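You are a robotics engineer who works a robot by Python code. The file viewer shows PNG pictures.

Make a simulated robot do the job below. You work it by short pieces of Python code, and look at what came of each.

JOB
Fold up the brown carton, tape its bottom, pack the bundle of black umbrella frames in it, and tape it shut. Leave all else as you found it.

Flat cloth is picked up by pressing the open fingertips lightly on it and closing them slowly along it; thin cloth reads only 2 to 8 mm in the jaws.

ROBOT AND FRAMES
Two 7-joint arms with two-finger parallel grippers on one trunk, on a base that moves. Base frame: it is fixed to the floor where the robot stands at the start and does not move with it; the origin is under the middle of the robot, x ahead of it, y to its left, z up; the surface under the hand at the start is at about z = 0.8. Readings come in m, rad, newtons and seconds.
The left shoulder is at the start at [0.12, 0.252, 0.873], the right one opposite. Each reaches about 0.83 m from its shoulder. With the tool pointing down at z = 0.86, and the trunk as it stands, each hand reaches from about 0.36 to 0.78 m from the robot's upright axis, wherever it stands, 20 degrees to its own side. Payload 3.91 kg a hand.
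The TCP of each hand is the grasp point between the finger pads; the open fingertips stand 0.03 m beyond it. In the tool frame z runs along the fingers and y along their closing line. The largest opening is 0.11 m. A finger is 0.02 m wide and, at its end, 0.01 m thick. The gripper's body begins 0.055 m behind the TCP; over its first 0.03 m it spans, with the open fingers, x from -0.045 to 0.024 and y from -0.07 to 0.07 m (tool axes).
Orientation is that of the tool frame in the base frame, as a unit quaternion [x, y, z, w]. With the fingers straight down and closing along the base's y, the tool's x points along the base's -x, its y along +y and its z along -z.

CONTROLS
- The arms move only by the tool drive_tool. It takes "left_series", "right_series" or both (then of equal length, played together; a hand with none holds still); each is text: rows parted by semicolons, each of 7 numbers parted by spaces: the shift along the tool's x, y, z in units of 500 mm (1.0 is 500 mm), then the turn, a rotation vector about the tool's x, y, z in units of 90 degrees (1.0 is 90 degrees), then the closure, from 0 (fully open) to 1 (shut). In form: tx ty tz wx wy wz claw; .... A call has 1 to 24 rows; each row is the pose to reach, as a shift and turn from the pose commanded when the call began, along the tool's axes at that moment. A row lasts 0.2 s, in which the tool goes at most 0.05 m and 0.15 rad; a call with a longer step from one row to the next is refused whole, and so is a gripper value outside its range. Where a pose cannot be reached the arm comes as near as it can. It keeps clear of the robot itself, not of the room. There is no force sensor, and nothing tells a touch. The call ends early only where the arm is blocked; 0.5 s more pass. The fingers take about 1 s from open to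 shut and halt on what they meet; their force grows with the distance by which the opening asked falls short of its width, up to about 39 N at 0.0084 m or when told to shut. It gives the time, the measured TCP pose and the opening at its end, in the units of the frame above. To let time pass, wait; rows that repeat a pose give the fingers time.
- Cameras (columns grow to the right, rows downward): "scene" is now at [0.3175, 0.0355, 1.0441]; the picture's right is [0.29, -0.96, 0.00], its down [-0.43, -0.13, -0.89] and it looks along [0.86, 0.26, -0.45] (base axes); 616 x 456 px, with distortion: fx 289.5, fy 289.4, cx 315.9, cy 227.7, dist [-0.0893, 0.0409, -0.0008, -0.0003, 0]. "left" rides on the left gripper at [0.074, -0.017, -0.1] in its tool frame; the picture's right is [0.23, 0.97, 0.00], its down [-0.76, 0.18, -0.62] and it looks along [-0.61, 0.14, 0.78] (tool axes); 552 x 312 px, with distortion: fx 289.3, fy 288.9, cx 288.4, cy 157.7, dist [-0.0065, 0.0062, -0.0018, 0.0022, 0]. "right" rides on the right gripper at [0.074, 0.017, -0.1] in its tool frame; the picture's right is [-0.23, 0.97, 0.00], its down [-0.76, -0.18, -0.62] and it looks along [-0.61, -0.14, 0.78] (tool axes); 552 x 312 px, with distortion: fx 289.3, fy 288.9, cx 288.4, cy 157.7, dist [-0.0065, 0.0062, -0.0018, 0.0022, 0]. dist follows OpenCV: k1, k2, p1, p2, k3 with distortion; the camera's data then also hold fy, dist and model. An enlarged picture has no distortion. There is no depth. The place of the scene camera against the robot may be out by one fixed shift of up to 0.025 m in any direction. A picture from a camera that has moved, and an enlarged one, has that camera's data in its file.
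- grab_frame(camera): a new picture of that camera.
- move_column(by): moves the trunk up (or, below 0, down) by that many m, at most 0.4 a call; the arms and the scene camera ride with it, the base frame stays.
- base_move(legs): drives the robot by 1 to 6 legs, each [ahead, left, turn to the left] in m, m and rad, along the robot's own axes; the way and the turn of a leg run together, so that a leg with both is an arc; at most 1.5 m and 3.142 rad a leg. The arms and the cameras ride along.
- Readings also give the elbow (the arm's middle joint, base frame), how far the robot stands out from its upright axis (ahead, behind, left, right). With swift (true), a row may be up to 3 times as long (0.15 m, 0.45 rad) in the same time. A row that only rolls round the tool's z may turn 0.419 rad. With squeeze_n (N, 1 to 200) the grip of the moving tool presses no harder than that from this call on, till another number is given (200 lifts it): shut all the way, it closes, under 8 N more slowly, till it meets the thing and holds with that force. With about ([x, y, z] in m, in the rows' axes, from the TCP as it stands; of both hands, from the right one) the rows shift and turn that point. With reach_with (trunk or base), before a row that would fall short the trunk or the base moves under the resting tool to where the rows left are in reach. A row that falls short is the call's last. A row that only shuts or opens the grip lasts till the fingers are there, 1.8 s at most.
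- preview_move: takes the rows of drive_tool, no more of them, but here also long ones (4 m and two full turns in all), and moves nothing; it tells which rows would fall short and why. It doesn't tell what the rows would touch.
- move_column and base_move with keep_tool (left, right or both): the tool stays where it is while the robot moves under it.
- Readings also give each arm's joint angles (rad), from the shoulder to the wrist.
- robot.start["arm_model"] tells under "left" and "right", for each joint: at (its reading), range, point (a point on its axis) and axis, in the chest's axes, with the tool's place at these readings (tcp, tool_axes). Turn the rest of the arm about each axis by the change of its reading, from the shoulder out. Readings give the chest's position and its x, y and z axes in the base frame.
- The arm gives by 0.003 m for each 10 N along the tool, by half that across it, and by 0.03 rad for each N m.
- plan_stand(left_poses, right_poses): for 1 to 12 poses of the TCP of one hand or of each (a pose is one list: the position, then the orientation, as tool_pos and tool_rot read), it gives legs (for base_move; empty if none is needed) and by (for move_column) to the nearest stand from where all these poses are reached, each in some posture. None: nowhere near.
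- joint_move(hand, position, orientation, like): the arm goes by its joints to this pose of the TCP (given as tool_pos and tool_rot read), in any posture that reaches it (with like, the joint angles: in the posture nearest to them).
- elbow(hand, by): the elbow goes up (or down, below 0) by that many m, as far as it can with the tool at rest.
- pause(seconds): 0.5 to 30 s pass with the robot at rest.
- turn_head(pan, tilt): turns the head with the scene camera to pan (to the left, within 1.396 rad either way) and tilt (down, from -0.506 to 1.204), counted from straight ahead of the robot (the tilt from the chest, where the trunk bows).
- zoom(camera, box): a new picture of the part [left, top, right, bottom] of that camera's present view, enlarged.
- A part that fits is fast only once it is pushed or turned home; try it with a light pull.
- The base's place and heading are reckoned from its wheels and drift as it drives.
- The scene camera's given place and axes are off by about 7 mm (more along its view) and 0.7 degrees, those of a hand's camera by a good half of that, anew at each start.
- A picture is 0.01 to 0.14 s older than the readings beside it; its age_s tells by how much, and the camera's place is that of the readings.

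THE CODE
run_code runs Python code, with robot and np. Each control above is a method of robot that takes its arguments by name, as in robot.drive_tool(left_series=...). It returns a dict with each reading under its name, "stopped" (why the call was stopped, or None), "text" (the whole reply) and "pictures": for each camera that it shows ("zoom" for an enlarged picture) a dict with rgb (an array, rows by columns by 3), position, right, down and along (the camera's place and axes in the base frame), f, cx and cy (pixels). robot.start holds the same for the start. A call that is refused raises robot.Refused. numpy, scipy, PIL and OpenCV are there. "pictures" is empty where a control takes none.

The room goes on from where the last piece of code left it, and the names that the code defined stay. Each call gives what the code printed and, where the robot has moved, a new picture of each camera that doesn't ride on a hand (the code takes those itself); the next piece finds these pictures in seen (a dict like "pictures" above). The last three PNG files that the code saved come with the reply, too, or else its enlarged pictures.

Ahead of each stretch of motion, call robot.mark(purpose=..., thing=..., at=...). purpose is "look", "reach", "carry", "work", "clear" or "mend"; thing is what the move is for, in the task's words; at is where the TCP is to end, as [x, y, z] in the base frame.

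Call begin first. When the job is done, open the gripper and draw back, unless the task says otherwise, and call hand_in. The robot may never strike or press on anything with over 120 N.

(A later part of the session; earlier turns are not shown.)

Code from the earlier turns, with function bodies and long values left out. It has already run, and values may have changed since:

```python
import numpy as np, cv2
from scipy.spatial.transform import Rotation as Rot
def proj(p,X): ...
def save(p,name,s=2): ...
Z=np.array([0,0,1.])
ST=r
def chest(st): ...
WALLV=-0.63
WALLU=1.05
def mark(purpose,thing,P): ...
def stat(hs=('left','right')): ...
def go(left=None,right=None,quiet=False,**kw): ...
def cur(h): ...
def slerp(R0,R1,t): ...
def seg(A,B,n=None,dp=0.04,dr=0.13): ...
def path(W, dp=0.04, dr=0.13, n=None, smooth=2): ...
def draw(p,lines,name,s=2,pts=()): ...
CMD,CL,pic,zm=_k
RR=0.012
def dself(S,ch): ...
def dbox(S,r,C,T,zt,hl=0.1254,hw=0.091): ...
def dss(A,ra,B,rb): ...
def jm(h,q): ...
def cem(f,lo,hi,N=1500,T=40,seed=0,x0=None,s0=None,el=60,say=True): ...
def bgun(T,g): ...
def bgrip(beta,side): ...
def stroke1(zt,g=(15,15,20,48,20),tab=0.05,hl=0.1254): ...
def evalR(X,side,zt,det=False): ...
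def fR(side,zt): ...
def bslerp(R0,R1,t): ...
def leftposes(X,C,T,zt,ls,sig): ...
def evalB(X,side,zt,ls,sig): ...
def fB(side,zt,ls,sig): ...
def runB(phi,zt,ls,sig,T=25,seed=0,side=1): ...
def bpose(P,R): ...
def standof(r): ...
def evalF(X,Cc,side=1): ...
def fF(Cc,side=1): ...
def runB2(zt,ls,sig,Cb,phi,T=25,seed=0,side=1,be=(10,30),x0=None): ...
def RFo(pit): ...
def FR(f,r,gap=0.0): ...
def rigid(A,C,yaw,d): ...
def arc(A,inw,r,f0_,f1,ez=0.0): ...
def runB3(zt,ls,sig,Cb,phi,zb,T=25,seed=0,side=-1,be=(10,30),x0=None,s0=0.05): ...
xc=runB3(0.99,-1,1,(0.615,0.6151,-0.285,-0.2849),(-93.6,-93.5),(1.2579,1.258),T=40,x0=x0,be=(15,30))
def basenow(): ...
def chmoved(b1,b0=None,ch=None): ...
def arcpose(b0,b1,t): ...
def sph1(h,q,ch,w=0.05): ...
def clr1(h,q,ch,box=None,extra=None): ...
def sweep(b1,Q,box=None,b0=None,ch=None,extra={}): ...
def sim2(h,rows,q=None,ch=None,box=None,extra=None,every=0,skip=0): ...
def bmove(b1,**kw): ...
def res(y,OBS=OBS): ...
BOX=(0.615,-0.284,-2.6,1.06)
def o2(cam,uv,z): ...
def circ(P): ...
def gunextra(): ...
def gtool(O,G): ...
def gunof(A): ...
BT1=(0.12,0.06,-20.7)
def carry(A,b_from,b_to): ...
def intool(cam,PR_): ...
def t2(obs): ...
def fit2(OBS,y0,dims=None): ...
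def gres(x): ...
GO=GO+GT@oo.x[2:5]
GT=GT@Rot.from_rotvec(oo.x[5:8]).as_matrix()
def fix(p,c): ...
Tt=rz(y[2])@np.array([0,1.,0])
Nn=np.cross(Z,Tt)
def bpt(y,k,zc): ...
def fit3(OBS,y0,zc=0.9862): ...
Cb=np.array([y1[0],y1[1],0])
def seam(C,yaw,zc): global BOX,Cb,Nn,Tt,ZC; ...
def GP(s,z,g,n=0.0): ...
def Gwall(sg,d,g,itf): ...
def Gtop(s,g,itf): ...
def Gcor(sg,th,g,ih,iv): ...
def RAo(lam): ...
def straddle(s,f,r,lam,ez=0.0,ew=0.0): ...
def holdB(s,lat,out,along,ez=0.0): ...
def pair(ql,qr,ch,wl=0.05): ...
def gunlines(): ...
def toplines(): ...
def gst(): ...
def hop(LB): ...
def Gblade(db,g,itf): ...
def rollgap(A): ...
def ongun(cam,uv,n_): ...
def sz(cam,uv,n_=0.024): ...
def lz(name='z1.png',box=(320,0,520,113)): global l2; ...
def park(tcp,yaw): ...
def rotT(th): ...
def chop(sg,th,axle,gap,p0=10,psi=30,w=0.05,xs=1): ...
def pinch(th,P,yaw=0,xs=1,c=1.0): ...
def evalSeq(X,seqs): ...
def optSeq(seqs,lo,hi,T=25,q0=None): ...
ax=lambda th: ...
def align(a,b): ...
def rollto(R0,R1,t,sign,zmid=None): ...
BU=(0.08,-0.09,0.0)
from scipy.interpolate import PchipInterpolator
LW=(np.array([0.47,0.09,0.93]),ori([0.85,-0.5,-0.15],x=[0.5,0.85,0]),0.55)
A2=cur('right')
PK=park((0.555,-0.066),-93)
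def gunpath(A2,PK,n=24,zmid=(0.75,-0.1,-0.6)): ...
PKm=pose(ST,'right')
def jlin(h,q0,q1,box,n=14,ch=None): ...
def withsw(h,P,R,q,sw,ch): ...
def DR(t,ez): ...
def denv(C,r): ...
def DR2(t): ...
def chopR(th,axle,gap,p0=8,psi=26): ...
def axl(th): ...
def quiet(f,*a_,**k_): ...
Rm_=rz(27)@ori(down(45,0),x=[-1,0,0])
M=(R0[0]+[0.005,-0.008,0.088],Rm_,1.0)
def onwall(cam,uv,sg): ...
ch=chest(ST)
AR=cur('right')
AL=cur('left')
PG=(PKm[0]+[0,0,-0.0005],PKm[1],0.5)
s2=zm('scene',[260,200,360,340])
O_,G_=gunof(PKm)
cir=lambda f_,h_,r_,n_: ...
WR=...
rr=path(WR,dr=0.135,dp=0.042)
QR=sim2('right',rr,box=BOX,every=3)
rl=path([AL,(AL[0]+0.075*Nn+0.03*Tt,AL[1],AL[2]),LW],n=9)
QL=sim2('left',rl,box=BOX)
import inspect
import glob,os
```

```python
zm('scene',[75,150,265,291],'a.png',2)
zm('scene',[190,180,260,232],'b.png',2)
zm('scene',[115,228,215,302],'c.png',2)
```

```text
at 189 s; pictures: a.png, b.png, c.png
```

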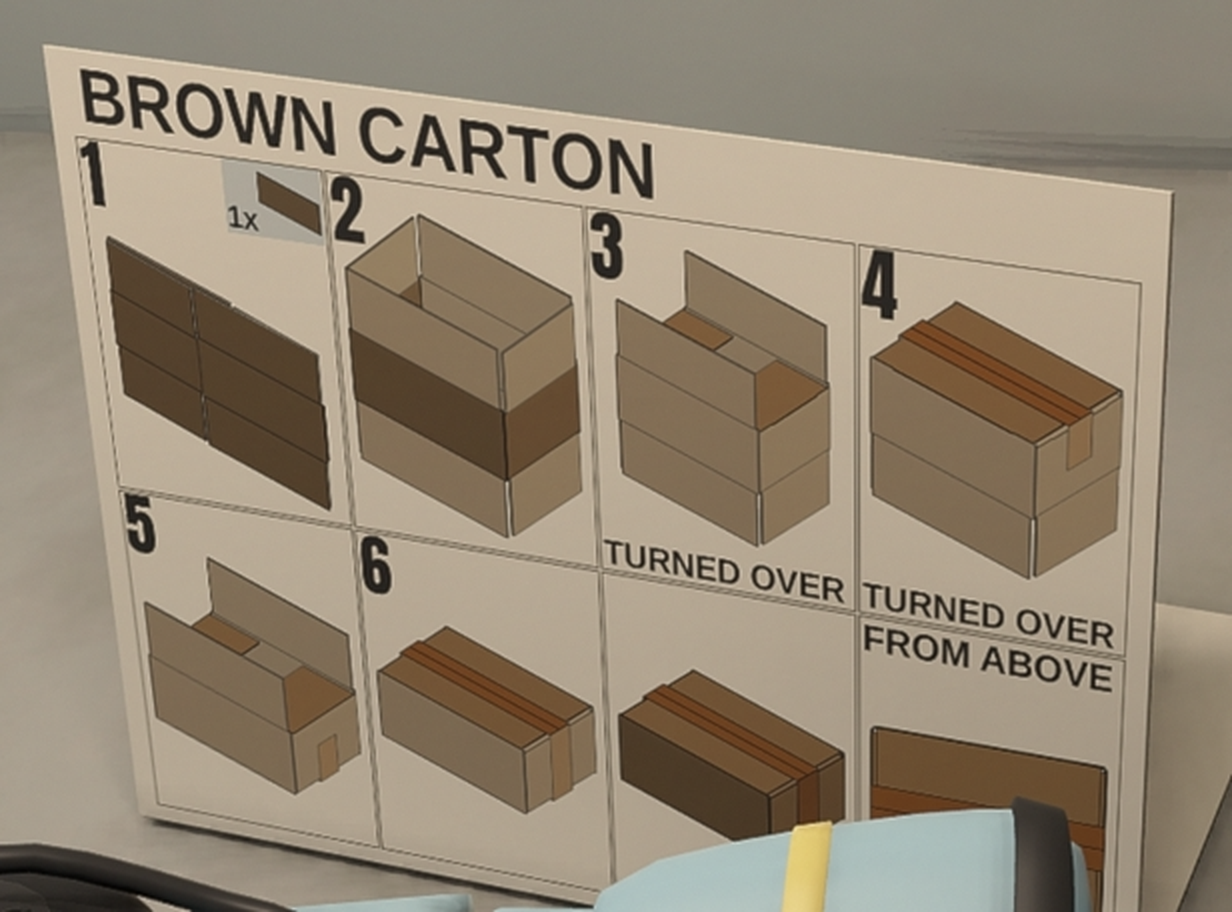

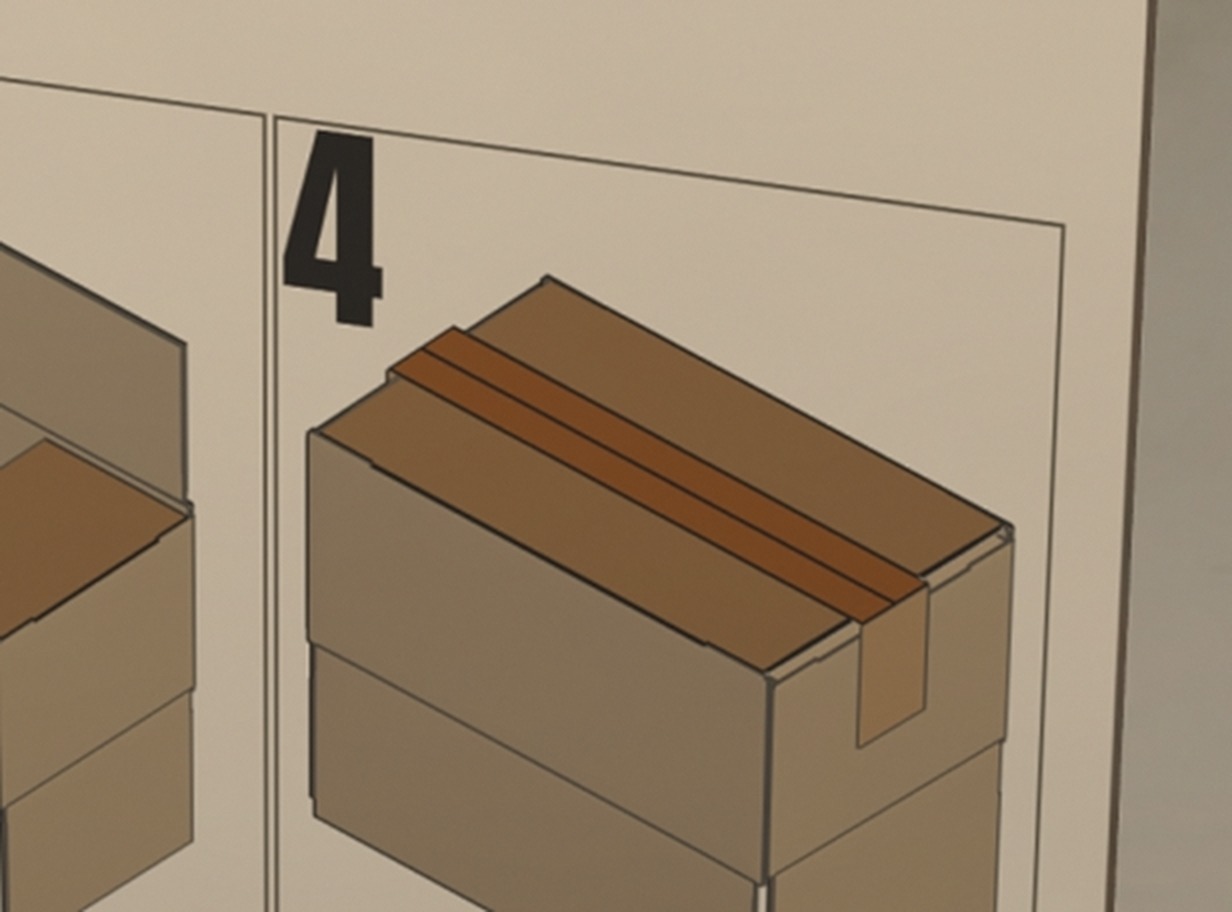

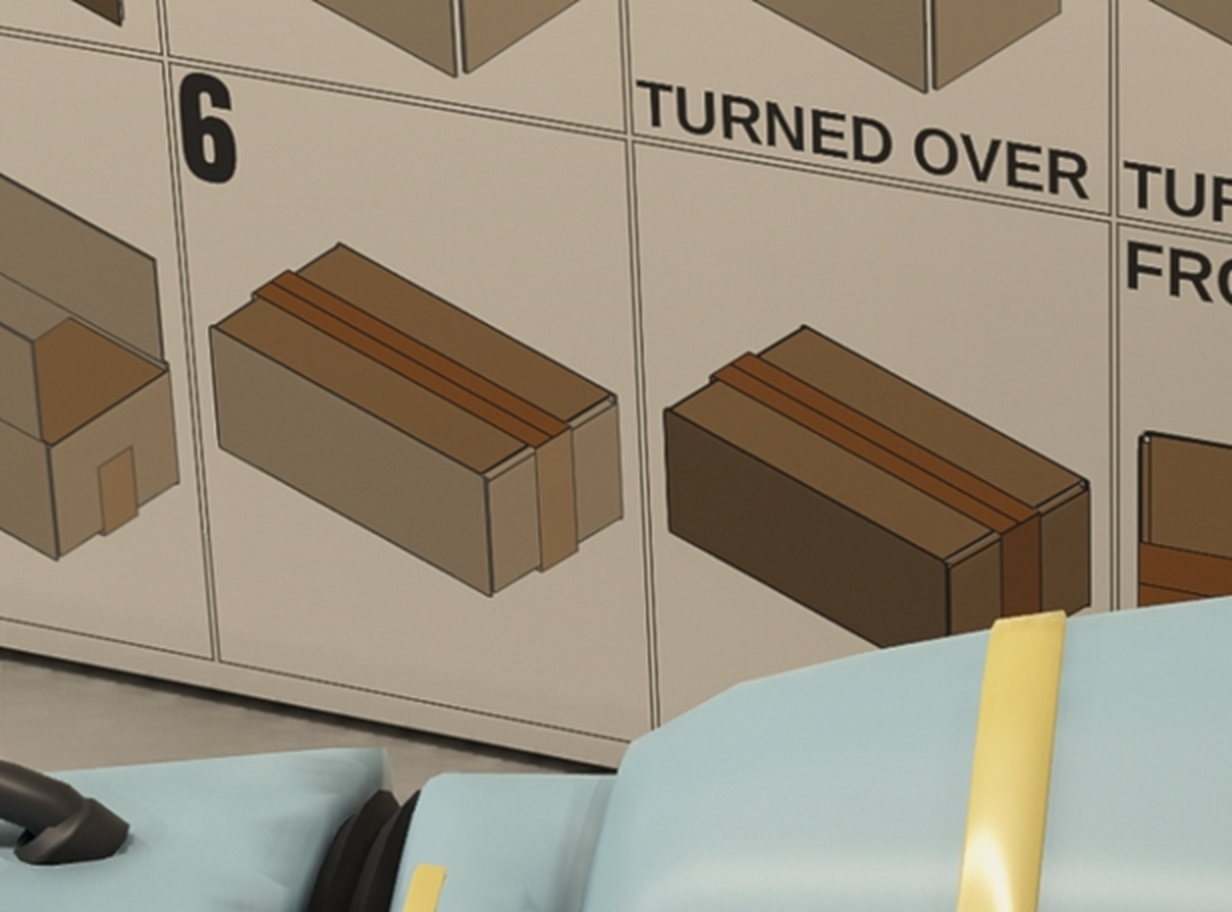

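```python
for r in rr: print(np.round(r[0],3),np.round(r[1][:,2],2),np.round(r[1][:,0],2),round(r[2],2))
print()
for r in rl: print(np.round(r[0],3),np.round(r[1][:,2],2),np.round(r[1][:,0],2),round(r[2],2))
print('PG',PG[0],PG[2],'PKm',PKm[0],'PK',PK[0],'LW',LW[0],LW[2], 'A2',A2[0], BOX, BU, BT1)
QR=sim2('right',rr,box=BOX); QL=sim2('left',rl,box=BOX)
ch=chest(ST)
print([pair(QL[min(i,len(QL)-1)],QR[i],ch)[0] for i in range(len(QR))])
```

```text
[ 0.591 -0.444  0.952] [ 0.86  0.45 -0.22] [-0.21 -0.06 -0.97] 1.0
[ 0.592 -0.446  0.969] [ 0.83  0.44 -0.34] [-0.32 -0.13 -0.94] 1.0
[ 0.593 -0.447  0.985] [ 0.79  0.41 -0.46] [-0.42 -0.19 -0.89] 1.0
[ 0.595 -0.448  1.001] [ 0.73  0.38 -0.58] [-0.52 -0.25 -0.82] 1.0
[ 0.594 -0.432  1.018] [ 0.67  0.32 -0.67] [-0.61 -0.28 -0.74] 0.95
[ 0.592 -0.399  1.034] [ 0.62  0.25 -0.74] [-0.7  -0.27 -0.67] 0.86
[ 0.59  -0.36   1.045] [ 0.59  0.2  -0.78] [-0.75 -0.22 -0.63] 0.76
[ 0.584 -0.32   1.051] [ 0.58  0.16 -0.8 ] [-0.78 -0.18 -0.6 ] 0.68
[ 0.575 -0.28   1.053] [ 0.56  0.13 -0.82] [-0.81 -0.15 -0.57] 0.62
[ 0.565 -0.241  1.053] [ 0.54  0.1  -0.84] [-0.83 -0.12 -0.55] 0.58
[ 0.553 -0.202  1.05 ] [ 0.53  0.08 -0.85] [-0.84 -0.1  -0.53] 0.55
[ 0.541 -0.164  1.045] [ 0.51  0.06 -0.85] [-0.85 -0.08 -0.52] 0.53
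[ 0.529 -0.128  1.033] [ 0.5   0.05 -0.86] [-0.86 -0.06 -0.5 ] 0.51
[ 0.518 -0.096  1.01 ] [ 0.49  0.03 -0.87] [-0.87 -0.04 -0.49] 0.49
[ 0.51  -0.079  0.975] [ 0.48  0.02 -0.88] [-0.88 -0.02 -0.48] 0.47
[ 0.511 -0.069  0.936] [ 0.47  0.01 -0.88] [-0.88 -0.01 -0.47] 0.46
[ 0.522 -0.065  0.898] [ 0.47  0.01 -0.88] [-0.88 -0.01 -0.47] 0.45
[ 0.541 -0.064  0.862] [ 0.47  0.01 -0.88] [-0.88 -0.01 -0.47] 0.45

[ 0.569 -0.108  0.934] [ 0.85 -0.52 -0.09] [ 0.52  0.85 -0.05] 0.55
[ 0.545 -0.094  0.934] [ 0.85 -0.52 -0.09] [ 0.52  0.85 -0.05] 0.55
[ 0.526 -0.073  0.933] [ 0.85 -0.52 -0.1 ] [ 0.52  0.85 -0.05] 0.55
[ 0.513 -0.047  0.933] [ 0.85 -0.52 -0.1 ] [ 0.52  0.85 -0.04] 0.55
[ 0.503 -0.02   0.932] [ 0.85 -0.52 -0.11] [ 0.52  0.86 -0.03] 0.55
[0.494 0.007 0.932] [ 0.85 -0.51 -0.12] [ 0.51  0.86 -0.02] 0.55
[0.486 0.035 0.931] [ 0.85 -0.51 -0.13] [ 0.51  0.86 -0.02] 0.55
[0.478 0.062 0.931] [ 0.85 -0.5  -0.14] [ 0.51  0.86 -0.01] 0.55
[0.47 0.09 0.93] [ 0.85 -0.5  -0.15] [ 0.51  0.86 -0.  ] 0.55
PG [ 0.5555 -0.0642  0.8352] 0.5 PKm [ 0.5555 -0.0642  0.8357] PK [ 0.555  -0.066   0.8361] LW [0.47 0.09 0.93] 0.55 A2 [ 0.5945 -0.0557  1.2414] (np.float64(0.6173410770404694), np.float64(-0.2799915911332502), np.float64(-1.5300188320235866), 0.9882) (0.08, -0.09, 0.0) (0.12, 0.06, -20.7)
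right n 18 [card wall table box self joint] [0.084 0.046 0.03  0.01  0.123 0.03 ] err 0.0001 end q [ 0.64 -0.07 -0.85  1.48 -0.04 -1.53  0.84] sw 21
left n 9 [card wall table box self joint] [0.058 0.452 0.067 0.023 0.183 0.409] err 0.0000 end q [ 1.    1.04 -1.81  2.1  -1.1  -0.83  0.52] sw 102
[np.float64(0.295), np.float64(0.308), np.float64(0.33), np.float64(0.358), np.float64(0.372), np.float64(0.37), np.float64(0.362), np.float64(0.353), np.float64(0.343), np.float64(0.308), np.float64(0.272), np.float64(0.235), np.float64(0.196), np.float64(0.156), np.float64(0.121), np.float64(0.095), np.float64(0.071), np.float64(0.063)]
at 189 s; pictures: none, as the robot has not moved
```

```python
mark('mend','tape gun',PG[0])
ok=go(left=rl,right=rr)
pr=pic('right'); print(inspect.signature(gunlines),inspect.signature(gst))
try:
    draw(pr,gunlines(*gunof(PG[0],PG[1])),'a.png')
except Exception as e:
    print(e); save(pr,'a.png',2)
```

```text
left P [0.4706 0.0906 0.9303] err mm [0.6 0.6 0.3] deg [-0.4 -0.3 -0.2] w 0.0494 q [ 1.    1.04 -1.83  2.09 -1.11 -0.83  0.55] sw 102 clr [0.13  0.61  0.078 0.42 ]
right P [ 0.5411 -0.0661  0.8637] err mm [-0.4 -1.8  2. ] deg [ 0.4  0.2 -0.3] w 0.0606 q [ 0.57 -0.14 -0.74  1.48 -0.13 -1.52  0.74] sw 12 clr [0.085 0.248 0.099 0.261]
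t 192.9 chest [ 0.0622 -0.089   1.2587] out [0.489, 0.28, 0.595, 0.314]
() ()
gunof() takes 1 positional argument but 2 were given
at 193 s; pictures: scene, a.png
```

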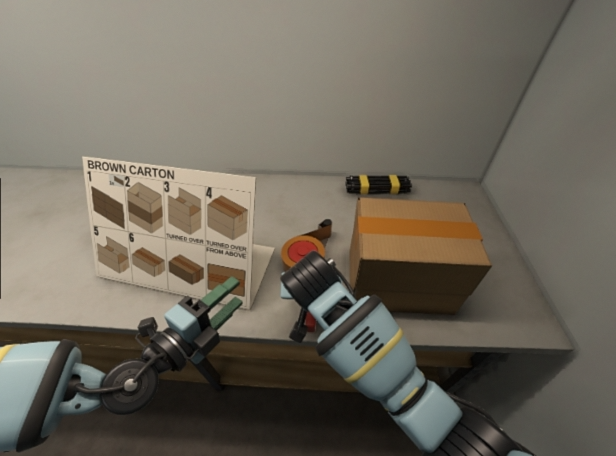

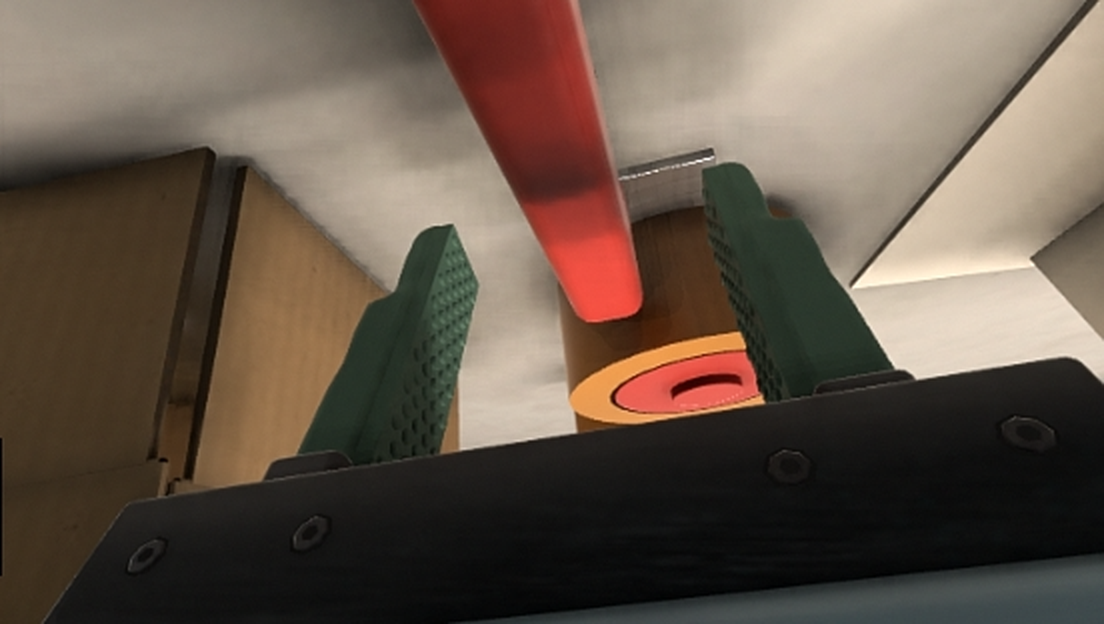

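```python
mark('reach','tape gun',PG[0])
rows=seg(cur('right'),PG,2)+[(PG[0],PG[1],1.0)]
ok=go(right=rows,squeeze_n=200)
pr=pic('right'); draw(pr,gunlines(),'a.png'); gst()
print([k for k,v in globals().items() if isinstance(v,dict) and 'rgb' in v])
print(GO,GT)
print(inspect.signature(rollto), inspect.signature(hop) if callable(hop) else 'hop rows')
```

```text
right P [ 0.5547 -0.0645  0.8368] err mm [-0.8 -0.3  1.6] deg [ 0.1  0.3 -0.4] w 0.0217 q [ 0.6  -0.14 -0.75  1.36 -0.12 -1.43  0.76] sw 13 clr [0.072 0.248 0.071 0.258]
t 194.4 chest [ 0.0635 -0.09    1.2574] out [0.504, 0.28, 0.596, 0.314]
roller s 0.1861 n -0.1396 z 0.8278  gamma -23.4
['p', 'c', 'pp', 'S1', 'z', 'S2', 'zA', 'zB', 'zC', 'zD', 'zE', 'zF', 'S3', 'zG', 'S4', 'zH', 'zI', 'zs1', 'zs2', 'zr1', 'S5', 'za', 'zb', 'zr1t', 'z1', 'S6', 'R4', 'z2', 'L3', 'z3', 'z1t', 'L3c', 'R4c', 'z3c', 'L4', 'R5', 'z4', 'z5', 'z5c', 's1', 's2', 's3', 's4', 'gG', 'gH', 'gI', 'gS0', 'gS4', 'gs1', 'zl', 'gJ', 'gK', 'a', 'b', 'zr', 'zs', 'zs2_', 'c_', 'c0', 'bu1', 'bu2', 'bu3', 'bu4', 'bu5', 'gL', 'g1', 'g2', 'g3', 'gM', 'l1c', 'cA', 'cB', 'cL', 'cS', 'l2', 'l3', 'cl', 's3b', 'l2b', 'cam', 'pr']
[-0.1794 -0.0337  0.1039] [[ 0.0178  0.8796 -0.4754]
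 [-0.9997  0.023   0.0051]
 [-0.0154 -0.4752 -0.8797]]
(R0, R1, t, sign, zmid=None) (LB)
at 194 s; pictures: scene, a.png
```

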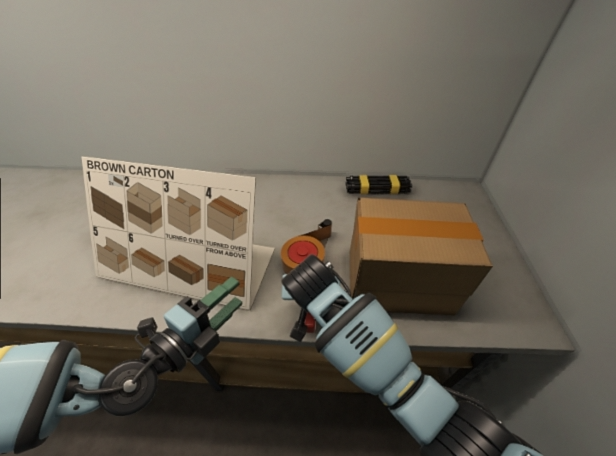

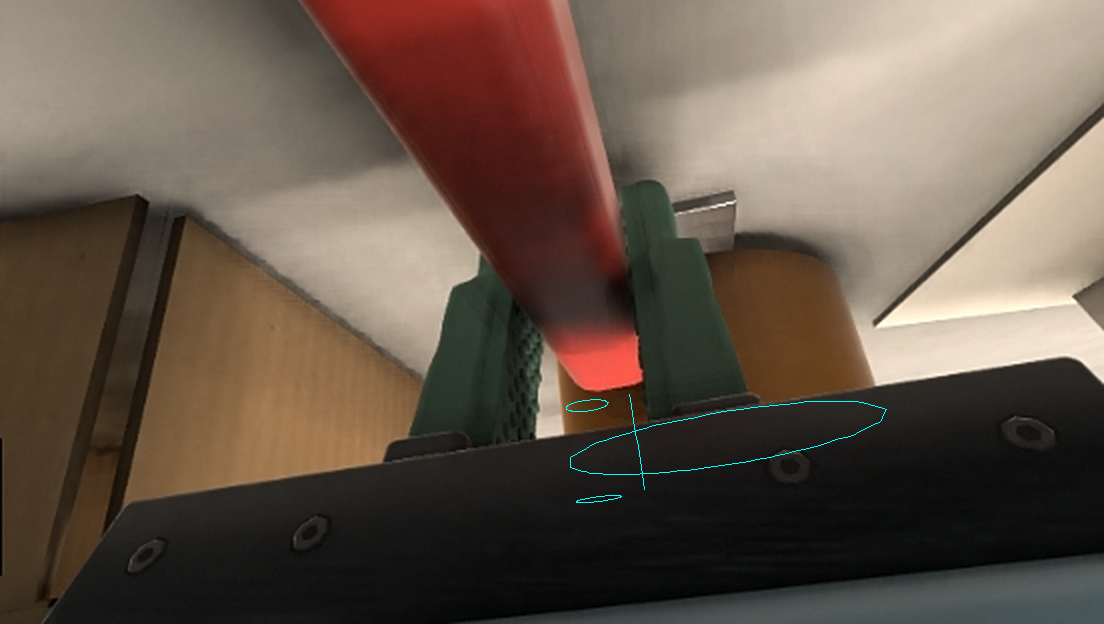

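```python
z=zm('scene',[250,200,370,290]); draw(z,gunlines(),'a.png',2)
b0=basenow(); print(b0, BT1)
A2b=carry(A2,b0,BT1); print('A2 at BT1',A2b[0], np.round(A2b[1],2))
for nm,A in (('start',Gwall(-1,0.06,8,0.0095)),('top0',Gtop(-0.11,12,0.003)),('top1',Gtop(0.11,38,0.003)),('fin',Gwall(1,0.06,48,0.0095))):
    print(nm,np.round(A[0],3),np.round(A[1][:,2],2),np.round(A[1][:,0],2), 'at BU:',np.round(carry(A,BT1,b0)[0],3))
print('holdB',holdB(0.097,0.06,77,65,-0.004), carry(holdB(0.097,0.06,77,65,-0.004),BT1,b0)[0])
print(xc)
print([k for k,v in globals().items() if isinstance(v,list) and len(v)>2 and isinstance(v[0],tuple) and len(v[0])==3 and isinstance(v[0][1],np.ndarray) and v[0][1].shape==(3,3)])
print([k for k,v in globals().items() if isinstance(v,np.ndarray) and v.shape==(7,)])
```

```text
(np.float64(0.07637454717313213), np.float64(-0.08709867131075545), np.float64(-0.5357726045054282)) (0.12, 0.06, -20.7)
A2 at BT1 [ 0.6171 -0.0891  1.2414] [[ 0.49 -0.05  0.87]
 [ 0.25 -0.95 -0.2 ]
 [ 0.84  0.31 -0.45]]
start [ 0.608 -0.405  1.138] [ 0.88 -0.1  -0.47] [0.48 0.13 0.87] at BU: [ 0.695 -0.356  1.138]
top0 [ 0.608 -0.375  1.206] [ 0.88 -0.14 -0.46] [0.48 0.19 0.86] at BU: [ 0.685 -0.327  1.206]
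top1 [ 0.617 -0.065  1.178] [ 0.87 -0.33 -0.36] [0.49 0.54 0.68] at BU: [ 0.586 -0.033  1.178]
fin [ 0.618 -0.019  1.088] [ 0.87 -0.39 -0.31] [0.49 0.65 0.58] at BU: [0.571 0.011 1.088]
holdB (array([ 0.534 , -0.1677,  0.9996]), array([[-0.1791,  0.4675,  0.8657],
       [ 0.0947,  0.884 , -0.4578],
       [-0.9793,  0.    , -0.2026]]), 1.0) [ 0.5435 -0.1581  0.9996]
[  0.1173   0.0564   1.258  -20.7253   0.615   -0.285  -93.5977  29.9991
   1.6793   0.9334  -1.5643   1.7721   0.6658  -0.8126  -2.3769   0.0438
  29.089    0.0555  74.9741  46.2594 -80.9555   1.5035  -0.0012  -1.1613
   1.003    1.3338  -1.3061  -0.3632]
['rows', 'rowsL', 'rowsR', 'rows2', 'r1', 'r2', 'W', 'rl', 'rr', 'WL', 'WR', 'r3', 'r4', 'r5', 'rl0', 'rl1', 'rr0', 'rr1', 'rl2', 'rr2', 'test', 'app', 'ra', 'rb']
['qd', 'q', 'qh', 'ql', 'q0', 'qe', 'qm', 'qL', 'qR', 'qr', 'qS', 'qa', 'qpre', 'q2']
at 194 s; pictures: a.png
```

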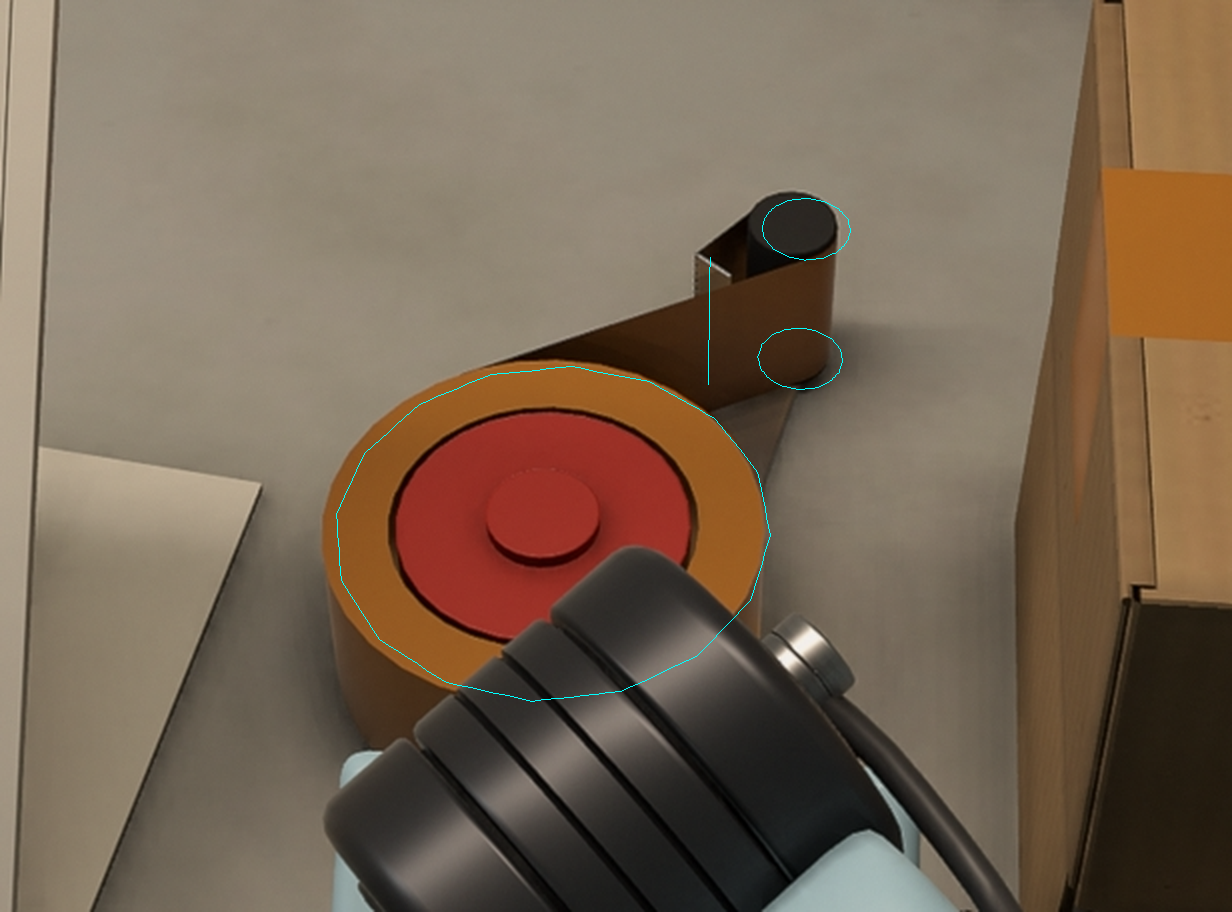

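```python
b0=basenow(); ch=chest(ST)
A3b=Gtop(-0.15,10,-0.035); A3=carry(A3b,BT1,b0); print(A3[0])
def gunup(A3,PK,n=26,zmid=(0.8,0,-0.6),mid=((0.605,-0.205,1.15),(0.635,-0.255,1.225))):
    Pf=PchipInterpolator([0,0.12,0.35,0.65,1],[PK[0]+[0.003,0,0.12],PK[0]+[0.02,-0.035,0.21],mid[0],mid[1],A3[0]])
    return [(Pf(t),rollto(A3[1],PK[1],min((1-t)/0.97,1),1,zmid),1.0) for t in np.arange(0,n+1)/n]
U=gunup(A3,PG)
rr=seg(cur('right'),U[0],3)+U[1:]
print(max(np.linalg.norm(a[0]-b[0]) for a,b in zip(rr[:-1],rr[1:])), max(Rot.from_matrix(a[1]@b[1].T).magnitude() for a,b in zip(rr[:-1],rr[1:])))
QR=sim2('right',rr,box=BOX,extra=gunextra(),every=2,skip=3)
LBp=holdB(0.097,0.06,77,65,-0.004); Lpre=(LBp[0]-0.05*LBp[1][:,2]+0.025*Z,LBp[1],1.0); LpreU=carry(Lpre,BT1,b0); print('Lpre',Lpre[0],LpreU[0])
A=cur('left'); rl=[A]*13+path([A,(np.array([0.455,0.0,0.98]),slerp(A[1],LpreU[1],0.5),0.8),LpreU],n=len(rr)-13)
QL=sim2('left',rl,box=BOX,every=4)
print(np.array([pair(a,b,ch) for a,b in zip(QL,QR)]).T)
sweep(BT1,{'left':QL[-1],'right':QR[-1]},BOX,extra={'right':gunextra()})
```

```text
[ 0.6999 -0.3717  1.2445]
0.04001249804748515 0.1446313816748418
0 [ 0.63 -0.15 -0.74  1.44 -0.11 -1.53  0.73] sw 13 [0.079 0.236 0.01  0.015 0.117 0.249] e 0.0000
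2 [ 0.71 -0.19 -0.7   1.57 -0.08 -1.74  0.69] sw 13 [0.058 0.239 0.09  0.032 0.129 0.216] e 0.0000
4 [ 0.82 -0.14 -0.7   1.67 -0.02 -1.85  0.52] sw 19 [0.052 0.235 0.154 0.05  0.153 0.155] e 0.0000
6 [ 0.92 -0.04 -0.73  1.76  0.06 -1.9   0.29] sw 26 [0.053 0.225 0.189 0.047 0.179 0.107] e 0.0000
8 [ 1.    0.09 -0.73  1.85  0.16 -1.91  0.04] sw 33 [0.077 0.199 0.2   0.074 0.201 0.097] e 0.0000
10 [ 1.08  0.22 -0.74  1.92  0.27 -1.88 -0.2 ] sw 39 [0.109 0.156 0.217 0.077 0.217 0.124] e 0.0000
12 [ 1.15  0.32 -0.77  1.95  0.35 -1.83 -0.43] sw 45 [0.126 0.124 0.239 0.083 0.224 0.174] e 0.0000
14 [ 1.23  0.4  -0.81  1.95  0.42 -1.78 -0.67] sw 50 [0.114 0.101 0.262 0.088 0.222 0.229] e 0.0000
16 [ 1.31  0.46 -0.85  1.96  0.48 -1.71 -0.9 ] sw 55 [0.104 0.08  0.277 0.091 0.223 0.294] e 0.0000
18 [ 1.37  0.53 -0.9   1.95  0.53 -1.63 -1.15] sw 59 [0.111 0.06  0.278 0.092 0.23  0.376] e 0.0000
20 [ 1.41  0.61 -0.94  1.94  0.59 -1.53 -1.41] sw 63 [0.142 0.038 0.26  0.083 0.244 0.481] e 0.0000
22 [ 1.45  0.69 -0.98  1.91  0.64 -1.4  -1.69] sw 66 [0.195 0.015 0.236 0.05  0.264 0.601] e 0.0000
24 [ 1.49  0.77 -1.02  1.87  0.71 -1.27 -2.  ] sw 68 [ 0.26  -0.005  0.219  0.033  0.285  0.645] e 0.0000
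26 [ 1.53  0.84 -1.07  1.8   0.8  -1.13 -2.34] sw 71 [ 0.334 -0.022  0.209  0.023  0.312  0.657] e 0.0000
28 [ 1.56  0.89 -1.11  1.71  0.92 -0.99 -2.73] sw 72 [ 0.411 -0.034  0.207  0.021  0.337  0.271] e 0.0000
right n 29 [card wall table box self joint] [ 0.05  -0.034  0.123  0.021  0.141  0.097] err 0.0000 end q [ 1.56  0.89 -1.11  1.71  0.92 -0.99 -2.73] sw 72
Lpre [ 0.4907 -0.1448  1.0347] [ 0.495  -0.1516  1.0347]
0 [ 1.01  1.05 -1.83  2.1  -1.1  -0.83  0.53] sw 103 [0.074 0.551 0.083 0.224 0.222 0.411] e 0.0000
4 [ 1.01  1.05 -1.83  2.1  -1.1  -0.83  0.53] sw 103 [0.074 0.551 0.083 0.224 0.222 0.411] e 0.0000
8 [ 1.01  1.05 -1.83  2.1  -1.1  -0.83  0.53] sw 103 [0.074 0.551 0.083 0.224 0.222 0.411] e 0.0000
12 [ 1.01  1.05 -1.83  2.1  -1.1  -0.83  0.53] sw 103 [0.074 0.551 0.083 0.224 0.222 0.411] e 0.0000
16 [ 0.93  0.92 -1.74  2.18 -0.96 -1.03  0.69] sw 88 [0.096 0.557 0.11  0.183 0.167 0.329] e 0.0000
20 [ 0.85  0.72 -1.62  2.22 -0.83 -1.24  0.84] sw 70 [0.129 0.557 0.124 0.135 0.118 0.298] e 0.0000
24 [ 0.8   0.43 -1.47  2.14 -0.71 -1.4   0.99] sw 53 [0.174 0.494 0.143 0.07  0.097 0.373] e 0.0000
28 [ 0.76  0.11 -1.31  1.96 -0.66 -1.5   1.18] sw 40 [0.221 0.412 0.172 0.033 0.089 0.512] e 0.0000
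left n 29 [card wall table box self joint] [0.074 0.412 0.083 0.033 0.089 0.296] err 0.0000 end q [ 0.76  0.11 -1.31  1.96 -0.66 -1.5   1.18] sw 40
[[0.07  0.085 0.109 0.138 0.158 0.178 0.199 0.223 0.247 0.271 0.293 0.312
  0.327 0.332 0.336 0.34  0.342 0.343 0.343 0.344 0.341 0.337 0.329 0.319
  0.31  0.3   0.291 0.279 0.264]
 [0.12  0.11  0.111 0.13  0.159 0.177 0.189 0.203 0.217 0.231 0.243 0.251
  0.258 0.254 0.249 0.246 0.243 0.24  0.226 0.212 0.199 0.192 0.187 0.188
  0.195 0.205 0.219 0.237 0.257]]
left sweep [card wall table box self joint] [0.136 0.412 0.118 0.033 0.089 0.512] end [ 0.491 -0.145  1.035]
right sweep [card wall table box self joint] [ 0.411 -0.034  0.207  0.021  0.337  0.271] end [ 0.607 -0.422  1.244]
at 194 s; pictures: none, as the robot has not moved
```

```python
print(WALLV,WALLU)
for s,g in ((0.0,20),(0.04,22),(0.08,25)):
    A3b=Gtop(s,g,-0.04); A3=carry(A3b,BT1,b0); print(s,A3[0])
    U=gunup(A3,PG,n=24,mid=((0.605,-0.19,1.15),(0.62,-0.215,1.22)))
    rr=seg(cur('right'),U[0],3)+U[1:]
    print(max(np.linalg.norm(a[0]-b[0]) for a,b in zip(rr[:-1],rr[1:])), max(Rot.from_matrix(a[1]@b[1].T).magnitude() for a,b in zip(rr[:-1],rr[1:])))
    QR=sim2('right',rr,box=BOX,extra=gunextra(),skip=3)
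    A=cur('left'); rl=[A]*13+path([A,(np.array([0.455,0.0,0.98]),slerp(A[1],LpreU[1],0.5),0.8),LpreU],n=len(rr)-13)
    QL=sim2('left',rl,box=BOX)
    print(np.array([pair(a,b,ch) for a,b in zip(QL,QR)]).min(0))
    sweep(BT1,{'left':QL[-1],'right':QR[-1]},BOX,extra={'right':gunextra()})
```

```text
-0.63 1.05
0.0 [ 0.6404 -0.1951  1.245 ]
0.04001249804748515 0.16227432909242098
right n 27 [card wall table box self joint] [0.048 0.053 0.125 0.019 0.143 0.102] err 0.0000 end q [ 1.72  0.57 -1.34  1.92  0.61 -1.36 -2.35] sw 82
left n 27 [card wall table box self joint] [0.074 0.412 0.083 0.033 0.089 0.297] err 0.0000 end q [ 0.76  0.11 -1.31  1.96 -0.65 -1.5   1.18] sw 40
[0.07 0.11]
left sweep [card wall table box self joint] [0.136 0.412 0.118 0.033 0.089 0.511] end [ 0.491 -0.145  1.035]
right sweep [card wall table box self joint] [0.264 0.053 0.212 0.025 0.215 0.595] end [ 0.612 -0.236  1.245]
0.04 [ 0.6253 -0.1505  1.2433]
0.04001249804748515 0.1634096178491458
right n 27 [card wall table box self joint] [0.048 0.065 0.125 0.018 0.143 0.102] err 0.0000 end q [ 1.75  0.45 -1.38  1.91  0.58 -1.45 -2.29] sw 84
left n 27 [card wall table box self joint] [0.074 0.412 0.083 0.033 0.089 0.297] err 0.0000 end q [ 0.76  0.11 -1.31  1.96 -0.65 -1.5   1.18] sw 40
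[0.07  0.102]
left sweep [card wall table box self joint] [0.136 0.412 0.118 0.033 0.089 0.511] end [ 0.491 -0.145  1.035]
right sweep [card wall table box self joint] [0.224 0.09  0.212 0.025 0.188 0.557] end [ 0.613 -0.189  1.243]
0.08 [ 0.6092 -0.1025  1.2404]
0.04001249804748515 0.16511600034083612
right n 27 [card wall table box self joint] [0.048 0.068 0.125 0.016 0.143 0.103] err 0.0000 end q [ 1.78  0.32 -1.43  1.88  0.55 -1.54 -2.24] sw 87
left n 27 [card wall table box self joint] [0.074 0.412 0.083 0.033 0.089 0.297] err 0.0000 end q [ 0.76  0.11 -1.31  1.96 -0.65 -1.5   1.18] sw 40
[0.07  0.083]
left sweep [card wall table box self joint] [0.136 0.412 0.118 0.033 0.089 0.511] end [ 0.491 -0.145  1.035]
right sweep [card wall table box self joint] [0.184 0.135 0.212 0.025 0.164 0.467] end [ 0.615 -0.138  1.24 ]
at 194 s; pictures: none, as the robot has not moved
```

```python
A3b=Gtop(0.04,22,-0.04); A3=carry(A3b,BT1,b0)
U=gunup(A3,PG,n=28,mid=((0.605,-0.19,1.15),(0.62,-0.205,1.22)))
rr=seg(cur('right'),U[0],3)+U[1:]
print(max(np.linalg.norm(a[0]-b[0]) for a,b in zip(rr[:-1],rr[1:])), max(Rot.from_matrix(a[1]@b[1].T).magnitude() for a,b in zip(rr[:-1],rr[1:])))
QR=sim2('right',rr,box=BOX,extra=gunextra(),skip=3)
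A=cur('left'); rl=[A]*16+path([A,(np.array([0.455,0.0,0.98]),slerp(A[1],LpreU[1],0.5),0.8),LpreU],n=len(rr)-16)
QL=sim2('left',rl,box=BOX)
print(np.array([pair(a,b,ch) for a,b in zip(QL,QR)]).min(0))
ch1=chmoved(BT1)
S=path([A3b,Gtop(-0.17,8,-0.04),Gwall(-1,0.06,8,-0.025),Gwall(-1,0.06,8,0.0)])
Q2=sim2('right',S,q=QR[-1],ch=ch1,box=BOX,extra=gunextra(),every=2)
S2=path([S[-1],Gwall(-1,0.0,10,0.0),Gtop(-0.12,12,0),Gtop(0.12,38,0),Gwall(1,0.0,48,0),Gwall(1,0.06,48,0),Gblade(0.0335,31,0.0085)],smooth=0)
Q3=sim2('right',S2,q=Q2[-1],ch=ch1,box=BOX,extra=gunextra(),every=3)
```

```text
0.04001249804748515 0.1401431349843828
right n 31 [card wall table box self joint] [0.048 0.072 0.12  0.018 0.141 0.102] err 0.0000 end q [ 1.75  0.46 -1.39  1.91  0.58 -1.45 -2.28] sw 84
left n 31 [card wall table box self joint] [0.074 0.412 0.083 0.033 0.089 0.296] err 0.0000 end q [ 0.76  0.11 -1.31  1.96 -0.65 -1.5   1.18] sw 40
[0.07  0.102]
0 [ 1.74  0.56 -1.36  1.92  0.61 -1.36 -2.32] sw 83 [0.289 0.123 0.211 0.025 0.211 0.594] e 0.0000
2 [ 1.7   0.74 -1.31  1.88  0.72 -1.18 -2.43] sw 80 [0.355 0.085 0.21  0.024 0.261 0.577] e 0.0000
4 [ 1.67  0.88 -1.28  1.77  0.86 -0.99 -2.58] sw 79 [0.424 0.062 0.205 0.019 0.316 0.426] e 0.0000
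6 [ 1.59  0.96 -1.29  1.67  0.94 -0.8  -2.68] sw 80 [0.463 0.052 0.162 0.014 0.36  0.32 ] e 0.0000
8 [ 1.47  0.93 -1.31  1.74  0.72 -0.77 -2.5 ] sw 81 [ 0.419  0.056  0.1   -0.016  0.351  0.498] e 0.0000
right n 9 [card wall table box self joint] [ 0.289  0.052  0.1   -0.016  0.211  0.32 ] err 0.0000 end q [ 1.47  0.93 -1.31  1.74  0.72 -0.77 -2.5 ] sw 81
0 [ 1.54  0.93 -1.3   1.76  0.79 -0.84 -2.55] sw 80 [ 0.423  0.056  0.139 -0.016  0.346  0.457] e 0.0000
3 [ 1.61  0.76 -1.33  1.9   0.6  -1.14 -2.41] sw 81 [ 0.341  0.081  0.168 -0.018  0.276  0.593] e 0.0000
6 [ 1.65  0.47 -1.43  1.94  0.43 -1.45 -2.31] sw 83 [ 0.236  0.144  0.167 -0.02   0.21   0.561] e 0.0000
9 [ 1.68  0.13 -1.53  1.8   0.35 -1.67 -2.29] sw 87 [ 0.145  0.243  0.17  -0.016  0.167  0.338] e 0.0000
12 [ 1.63 -0.13 -1.73  1.59  0.25 -1.74 -2.29] sw 92 [ 0.064  0.327  0.126 -0.016  0.147  0.27 ] e 0.0000
15 [ 1.59  0.1  -1.6   1.78  0.27 -1.61 -2.16] sw 86 [ 0.106  0.251  0.103 -0.024  0.168  0.394] e 0.0000
right n 16 [card wall table box self joint] [ 0.059  0.056  0.099 -0.024  0.144  0.253] err 0.0000 end q [ 1.59  0.1  -1.6   1.78  0.27 -1.61 -2.16] sw 86
at 194 s; pictures: none, as the robot has not moved
```

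```python
mark('carry','tape gun',A3b[0])
ok=go(left=None,right=rr[:16])
if ok: ok=go(left=rl[16:],right=rr[16:])
if ok:
    sweep(BT1,{h:np.array(ST[h+'_joint angles']) for h in ('left','right')},BOX,extra={'right':gunextra()})
```

```text
right P [ 0.6142 -0.2005  1.1853] err mm [ 1.7 -1.6  1.7] deg [ 0.4 -0.  -0.2] w 0.0217 q [ 1.26  0.36 -0.86  1.94  0.41 -1.79 -0.7 ] sw 52 clr [0.28  0.114 0.26  0.22 ]
t 198.0 chest [ 0.0637 -0.0902  1.2575] out [0.577, 0.28, 0.595, 0.42]
left P [ 0.4963 -0.1515  1.0361] err mm [1.3 0.  1.4] deg [-0.3  0.  -0.4] w 0.0 q [ 0.75  0.11 -1.3   1.96 -0.66 -1.48  1.17] sw 39 clr [0.228 0.407 0.171 0.507]
right P [ 0.6262 -0.1522  1.2435] err mm [ 0.9 -1.7  0.2] deg [ 0.4  0.  -0.2] w 0.0217 q [ 1.74  0.46 -1.37  1.91  0.58 -1.45 -2.29] sw 84 clr [0.251 0.086 0.394 0.56 ]
t 201.7 chest [ 0.0635 -0.0901  1.2577] out [0.588, 0.28, 0.328, 0.439]
left sweep [card wall table box self joint] [0.138 0.41  0.117 0.034 0.088 0.507] end [ 0.49  -0.147  1.036]
right sweep [card wall table box self joint] [0.228 0.087 0.212 0.026 0.19  0.56 ] end [ 0.613 -0.193  1.244]
at 202 s; pictures: scene
```

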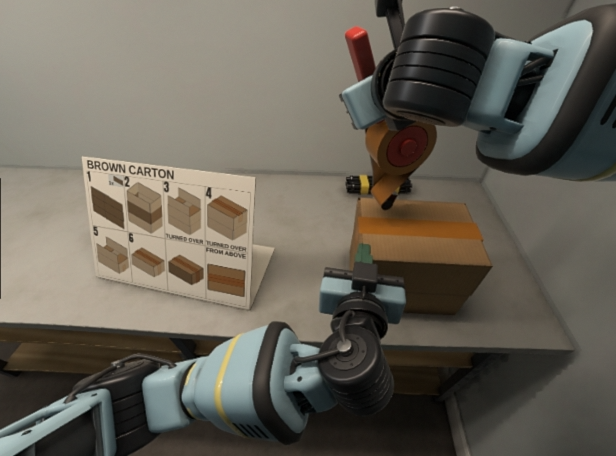

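```python
bmove(BT1); stat()
ps=pic('scene'); pl=pic('left')
L=toplines()+gunlines()
draw(pl,L,'a.png')
print(np.round(proj(ps,np.r_[Cb[:2],0.99]),0))
u,v=proj(ps,np.r_[Cb[:2],1.0])[0]
zs=zm('scene',[u-100,v-80,u+100,v+68]); draw(zs,L,'b.png')
```

```text
stopped None base [  0.115   0.053 -20.704]
left P [ 0.4916 -0.1464  1.0356] err mm [0. 0. 0.] deg [0. 0. 0.] w 0.0 q [ 0.75  0.11 -1.3   1.96 -0.66 -1.48  1.17] sw 39 clr [0.133 0.445 0.113 0.509]
right P [ 0.6138 -0.1924  1.2451] err mm [0. 0. 0.] deg [0. 0. 0.] w 0.0217 q [ 1.74  0.47 -1.37  1.92  0.58 -1.45 -2.29] sw 83 clr [0.256 0.147 0.418 0.558]
t 203.8 chest [0.1076 0.0592 1.2578] out [0.588, 0.28, 0.328, 0.441]
[[396. 214.]]
at 204 s; pictures: scene, a.png, b.png
```

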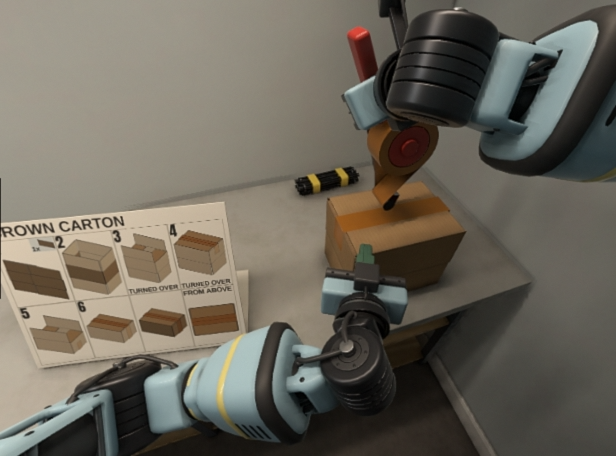

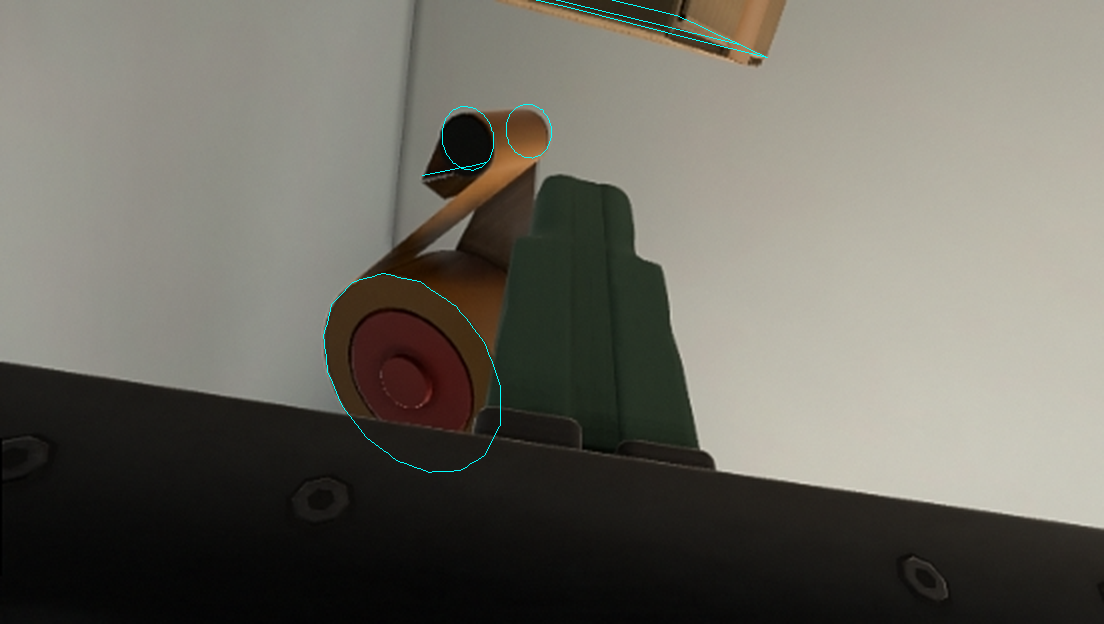

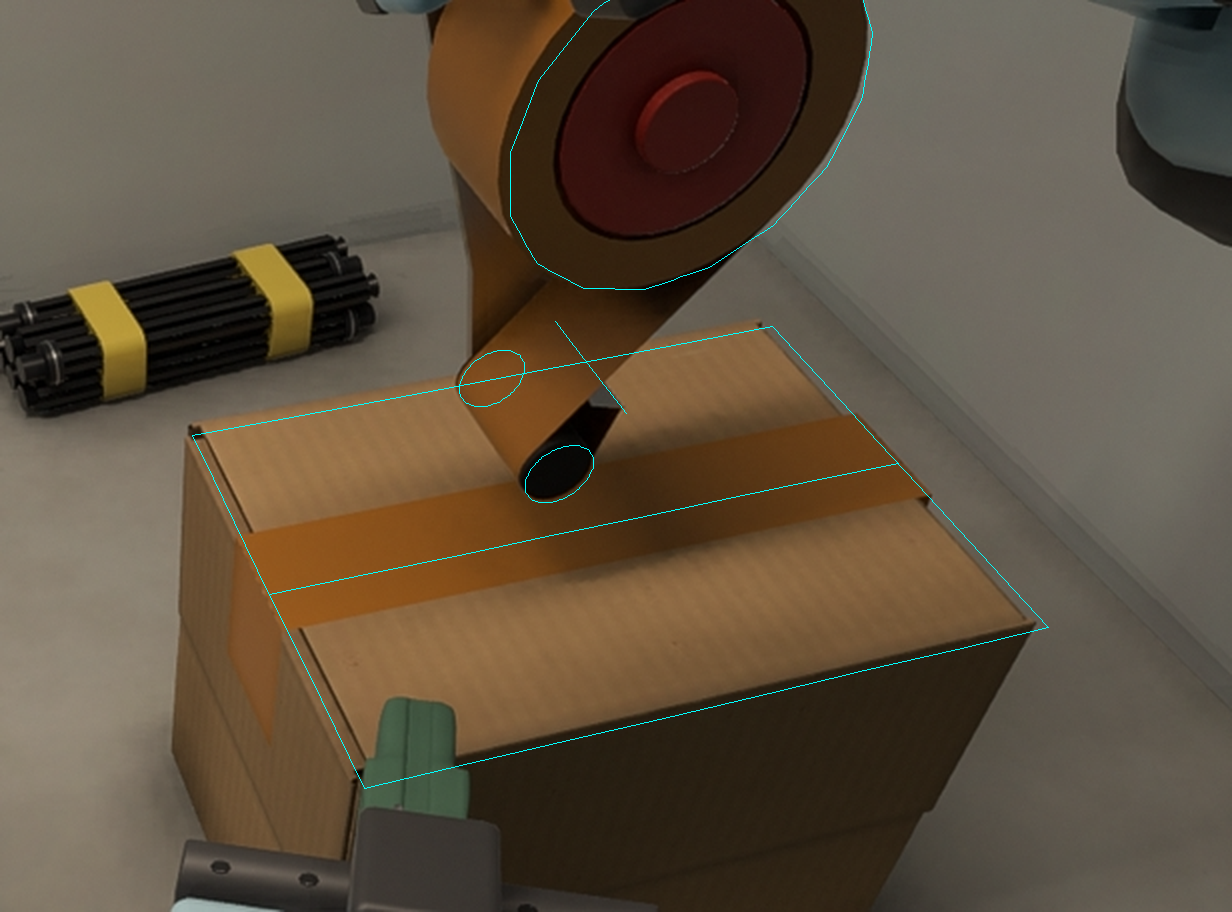

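```python
y0=[Cb[0],Cb[1],BOX[2],90,90,0]
for k in ('Fc+','Fc-','Nc+','Nc-','Fh+','Nh-','Ft+'): print(k,np.round(bpt(y0,k,0.9862),4))
zs1=zm('scene',[318,180,378,260]); zs2=zm('scene',[410,170,480,245])
pts=[bpt(y0,k,0.9862) for k in ('Fc+','Fc-','Nc+','Nc-')]
draw(zs1,[],'a.png',2,pts=pts); draw(zs2,[],'b.png',2,pts=pts)
zl=zm('left',[290,0,410,68]); draw(zl,[],'c.png',2,pts=pts)
```

```text
Fc+ [ 0.7066 -0.1603  0.9862]
Fc- [ 0.7001 -0.4042  0.9862]
Nc+ [ 0.5346 -0.1557  0.9862]
Nc- [ 0.5281 -0.3997  0.9862]
Fh+ [ 0.7064 -0.1648  0.9862]
Nh- [ 0.5282 -0.3952  0.9862]
Ft+ [ 0.6215 -0.1626  0.9862]
at 204 s; pictures: a.png, b.png, c.png
```

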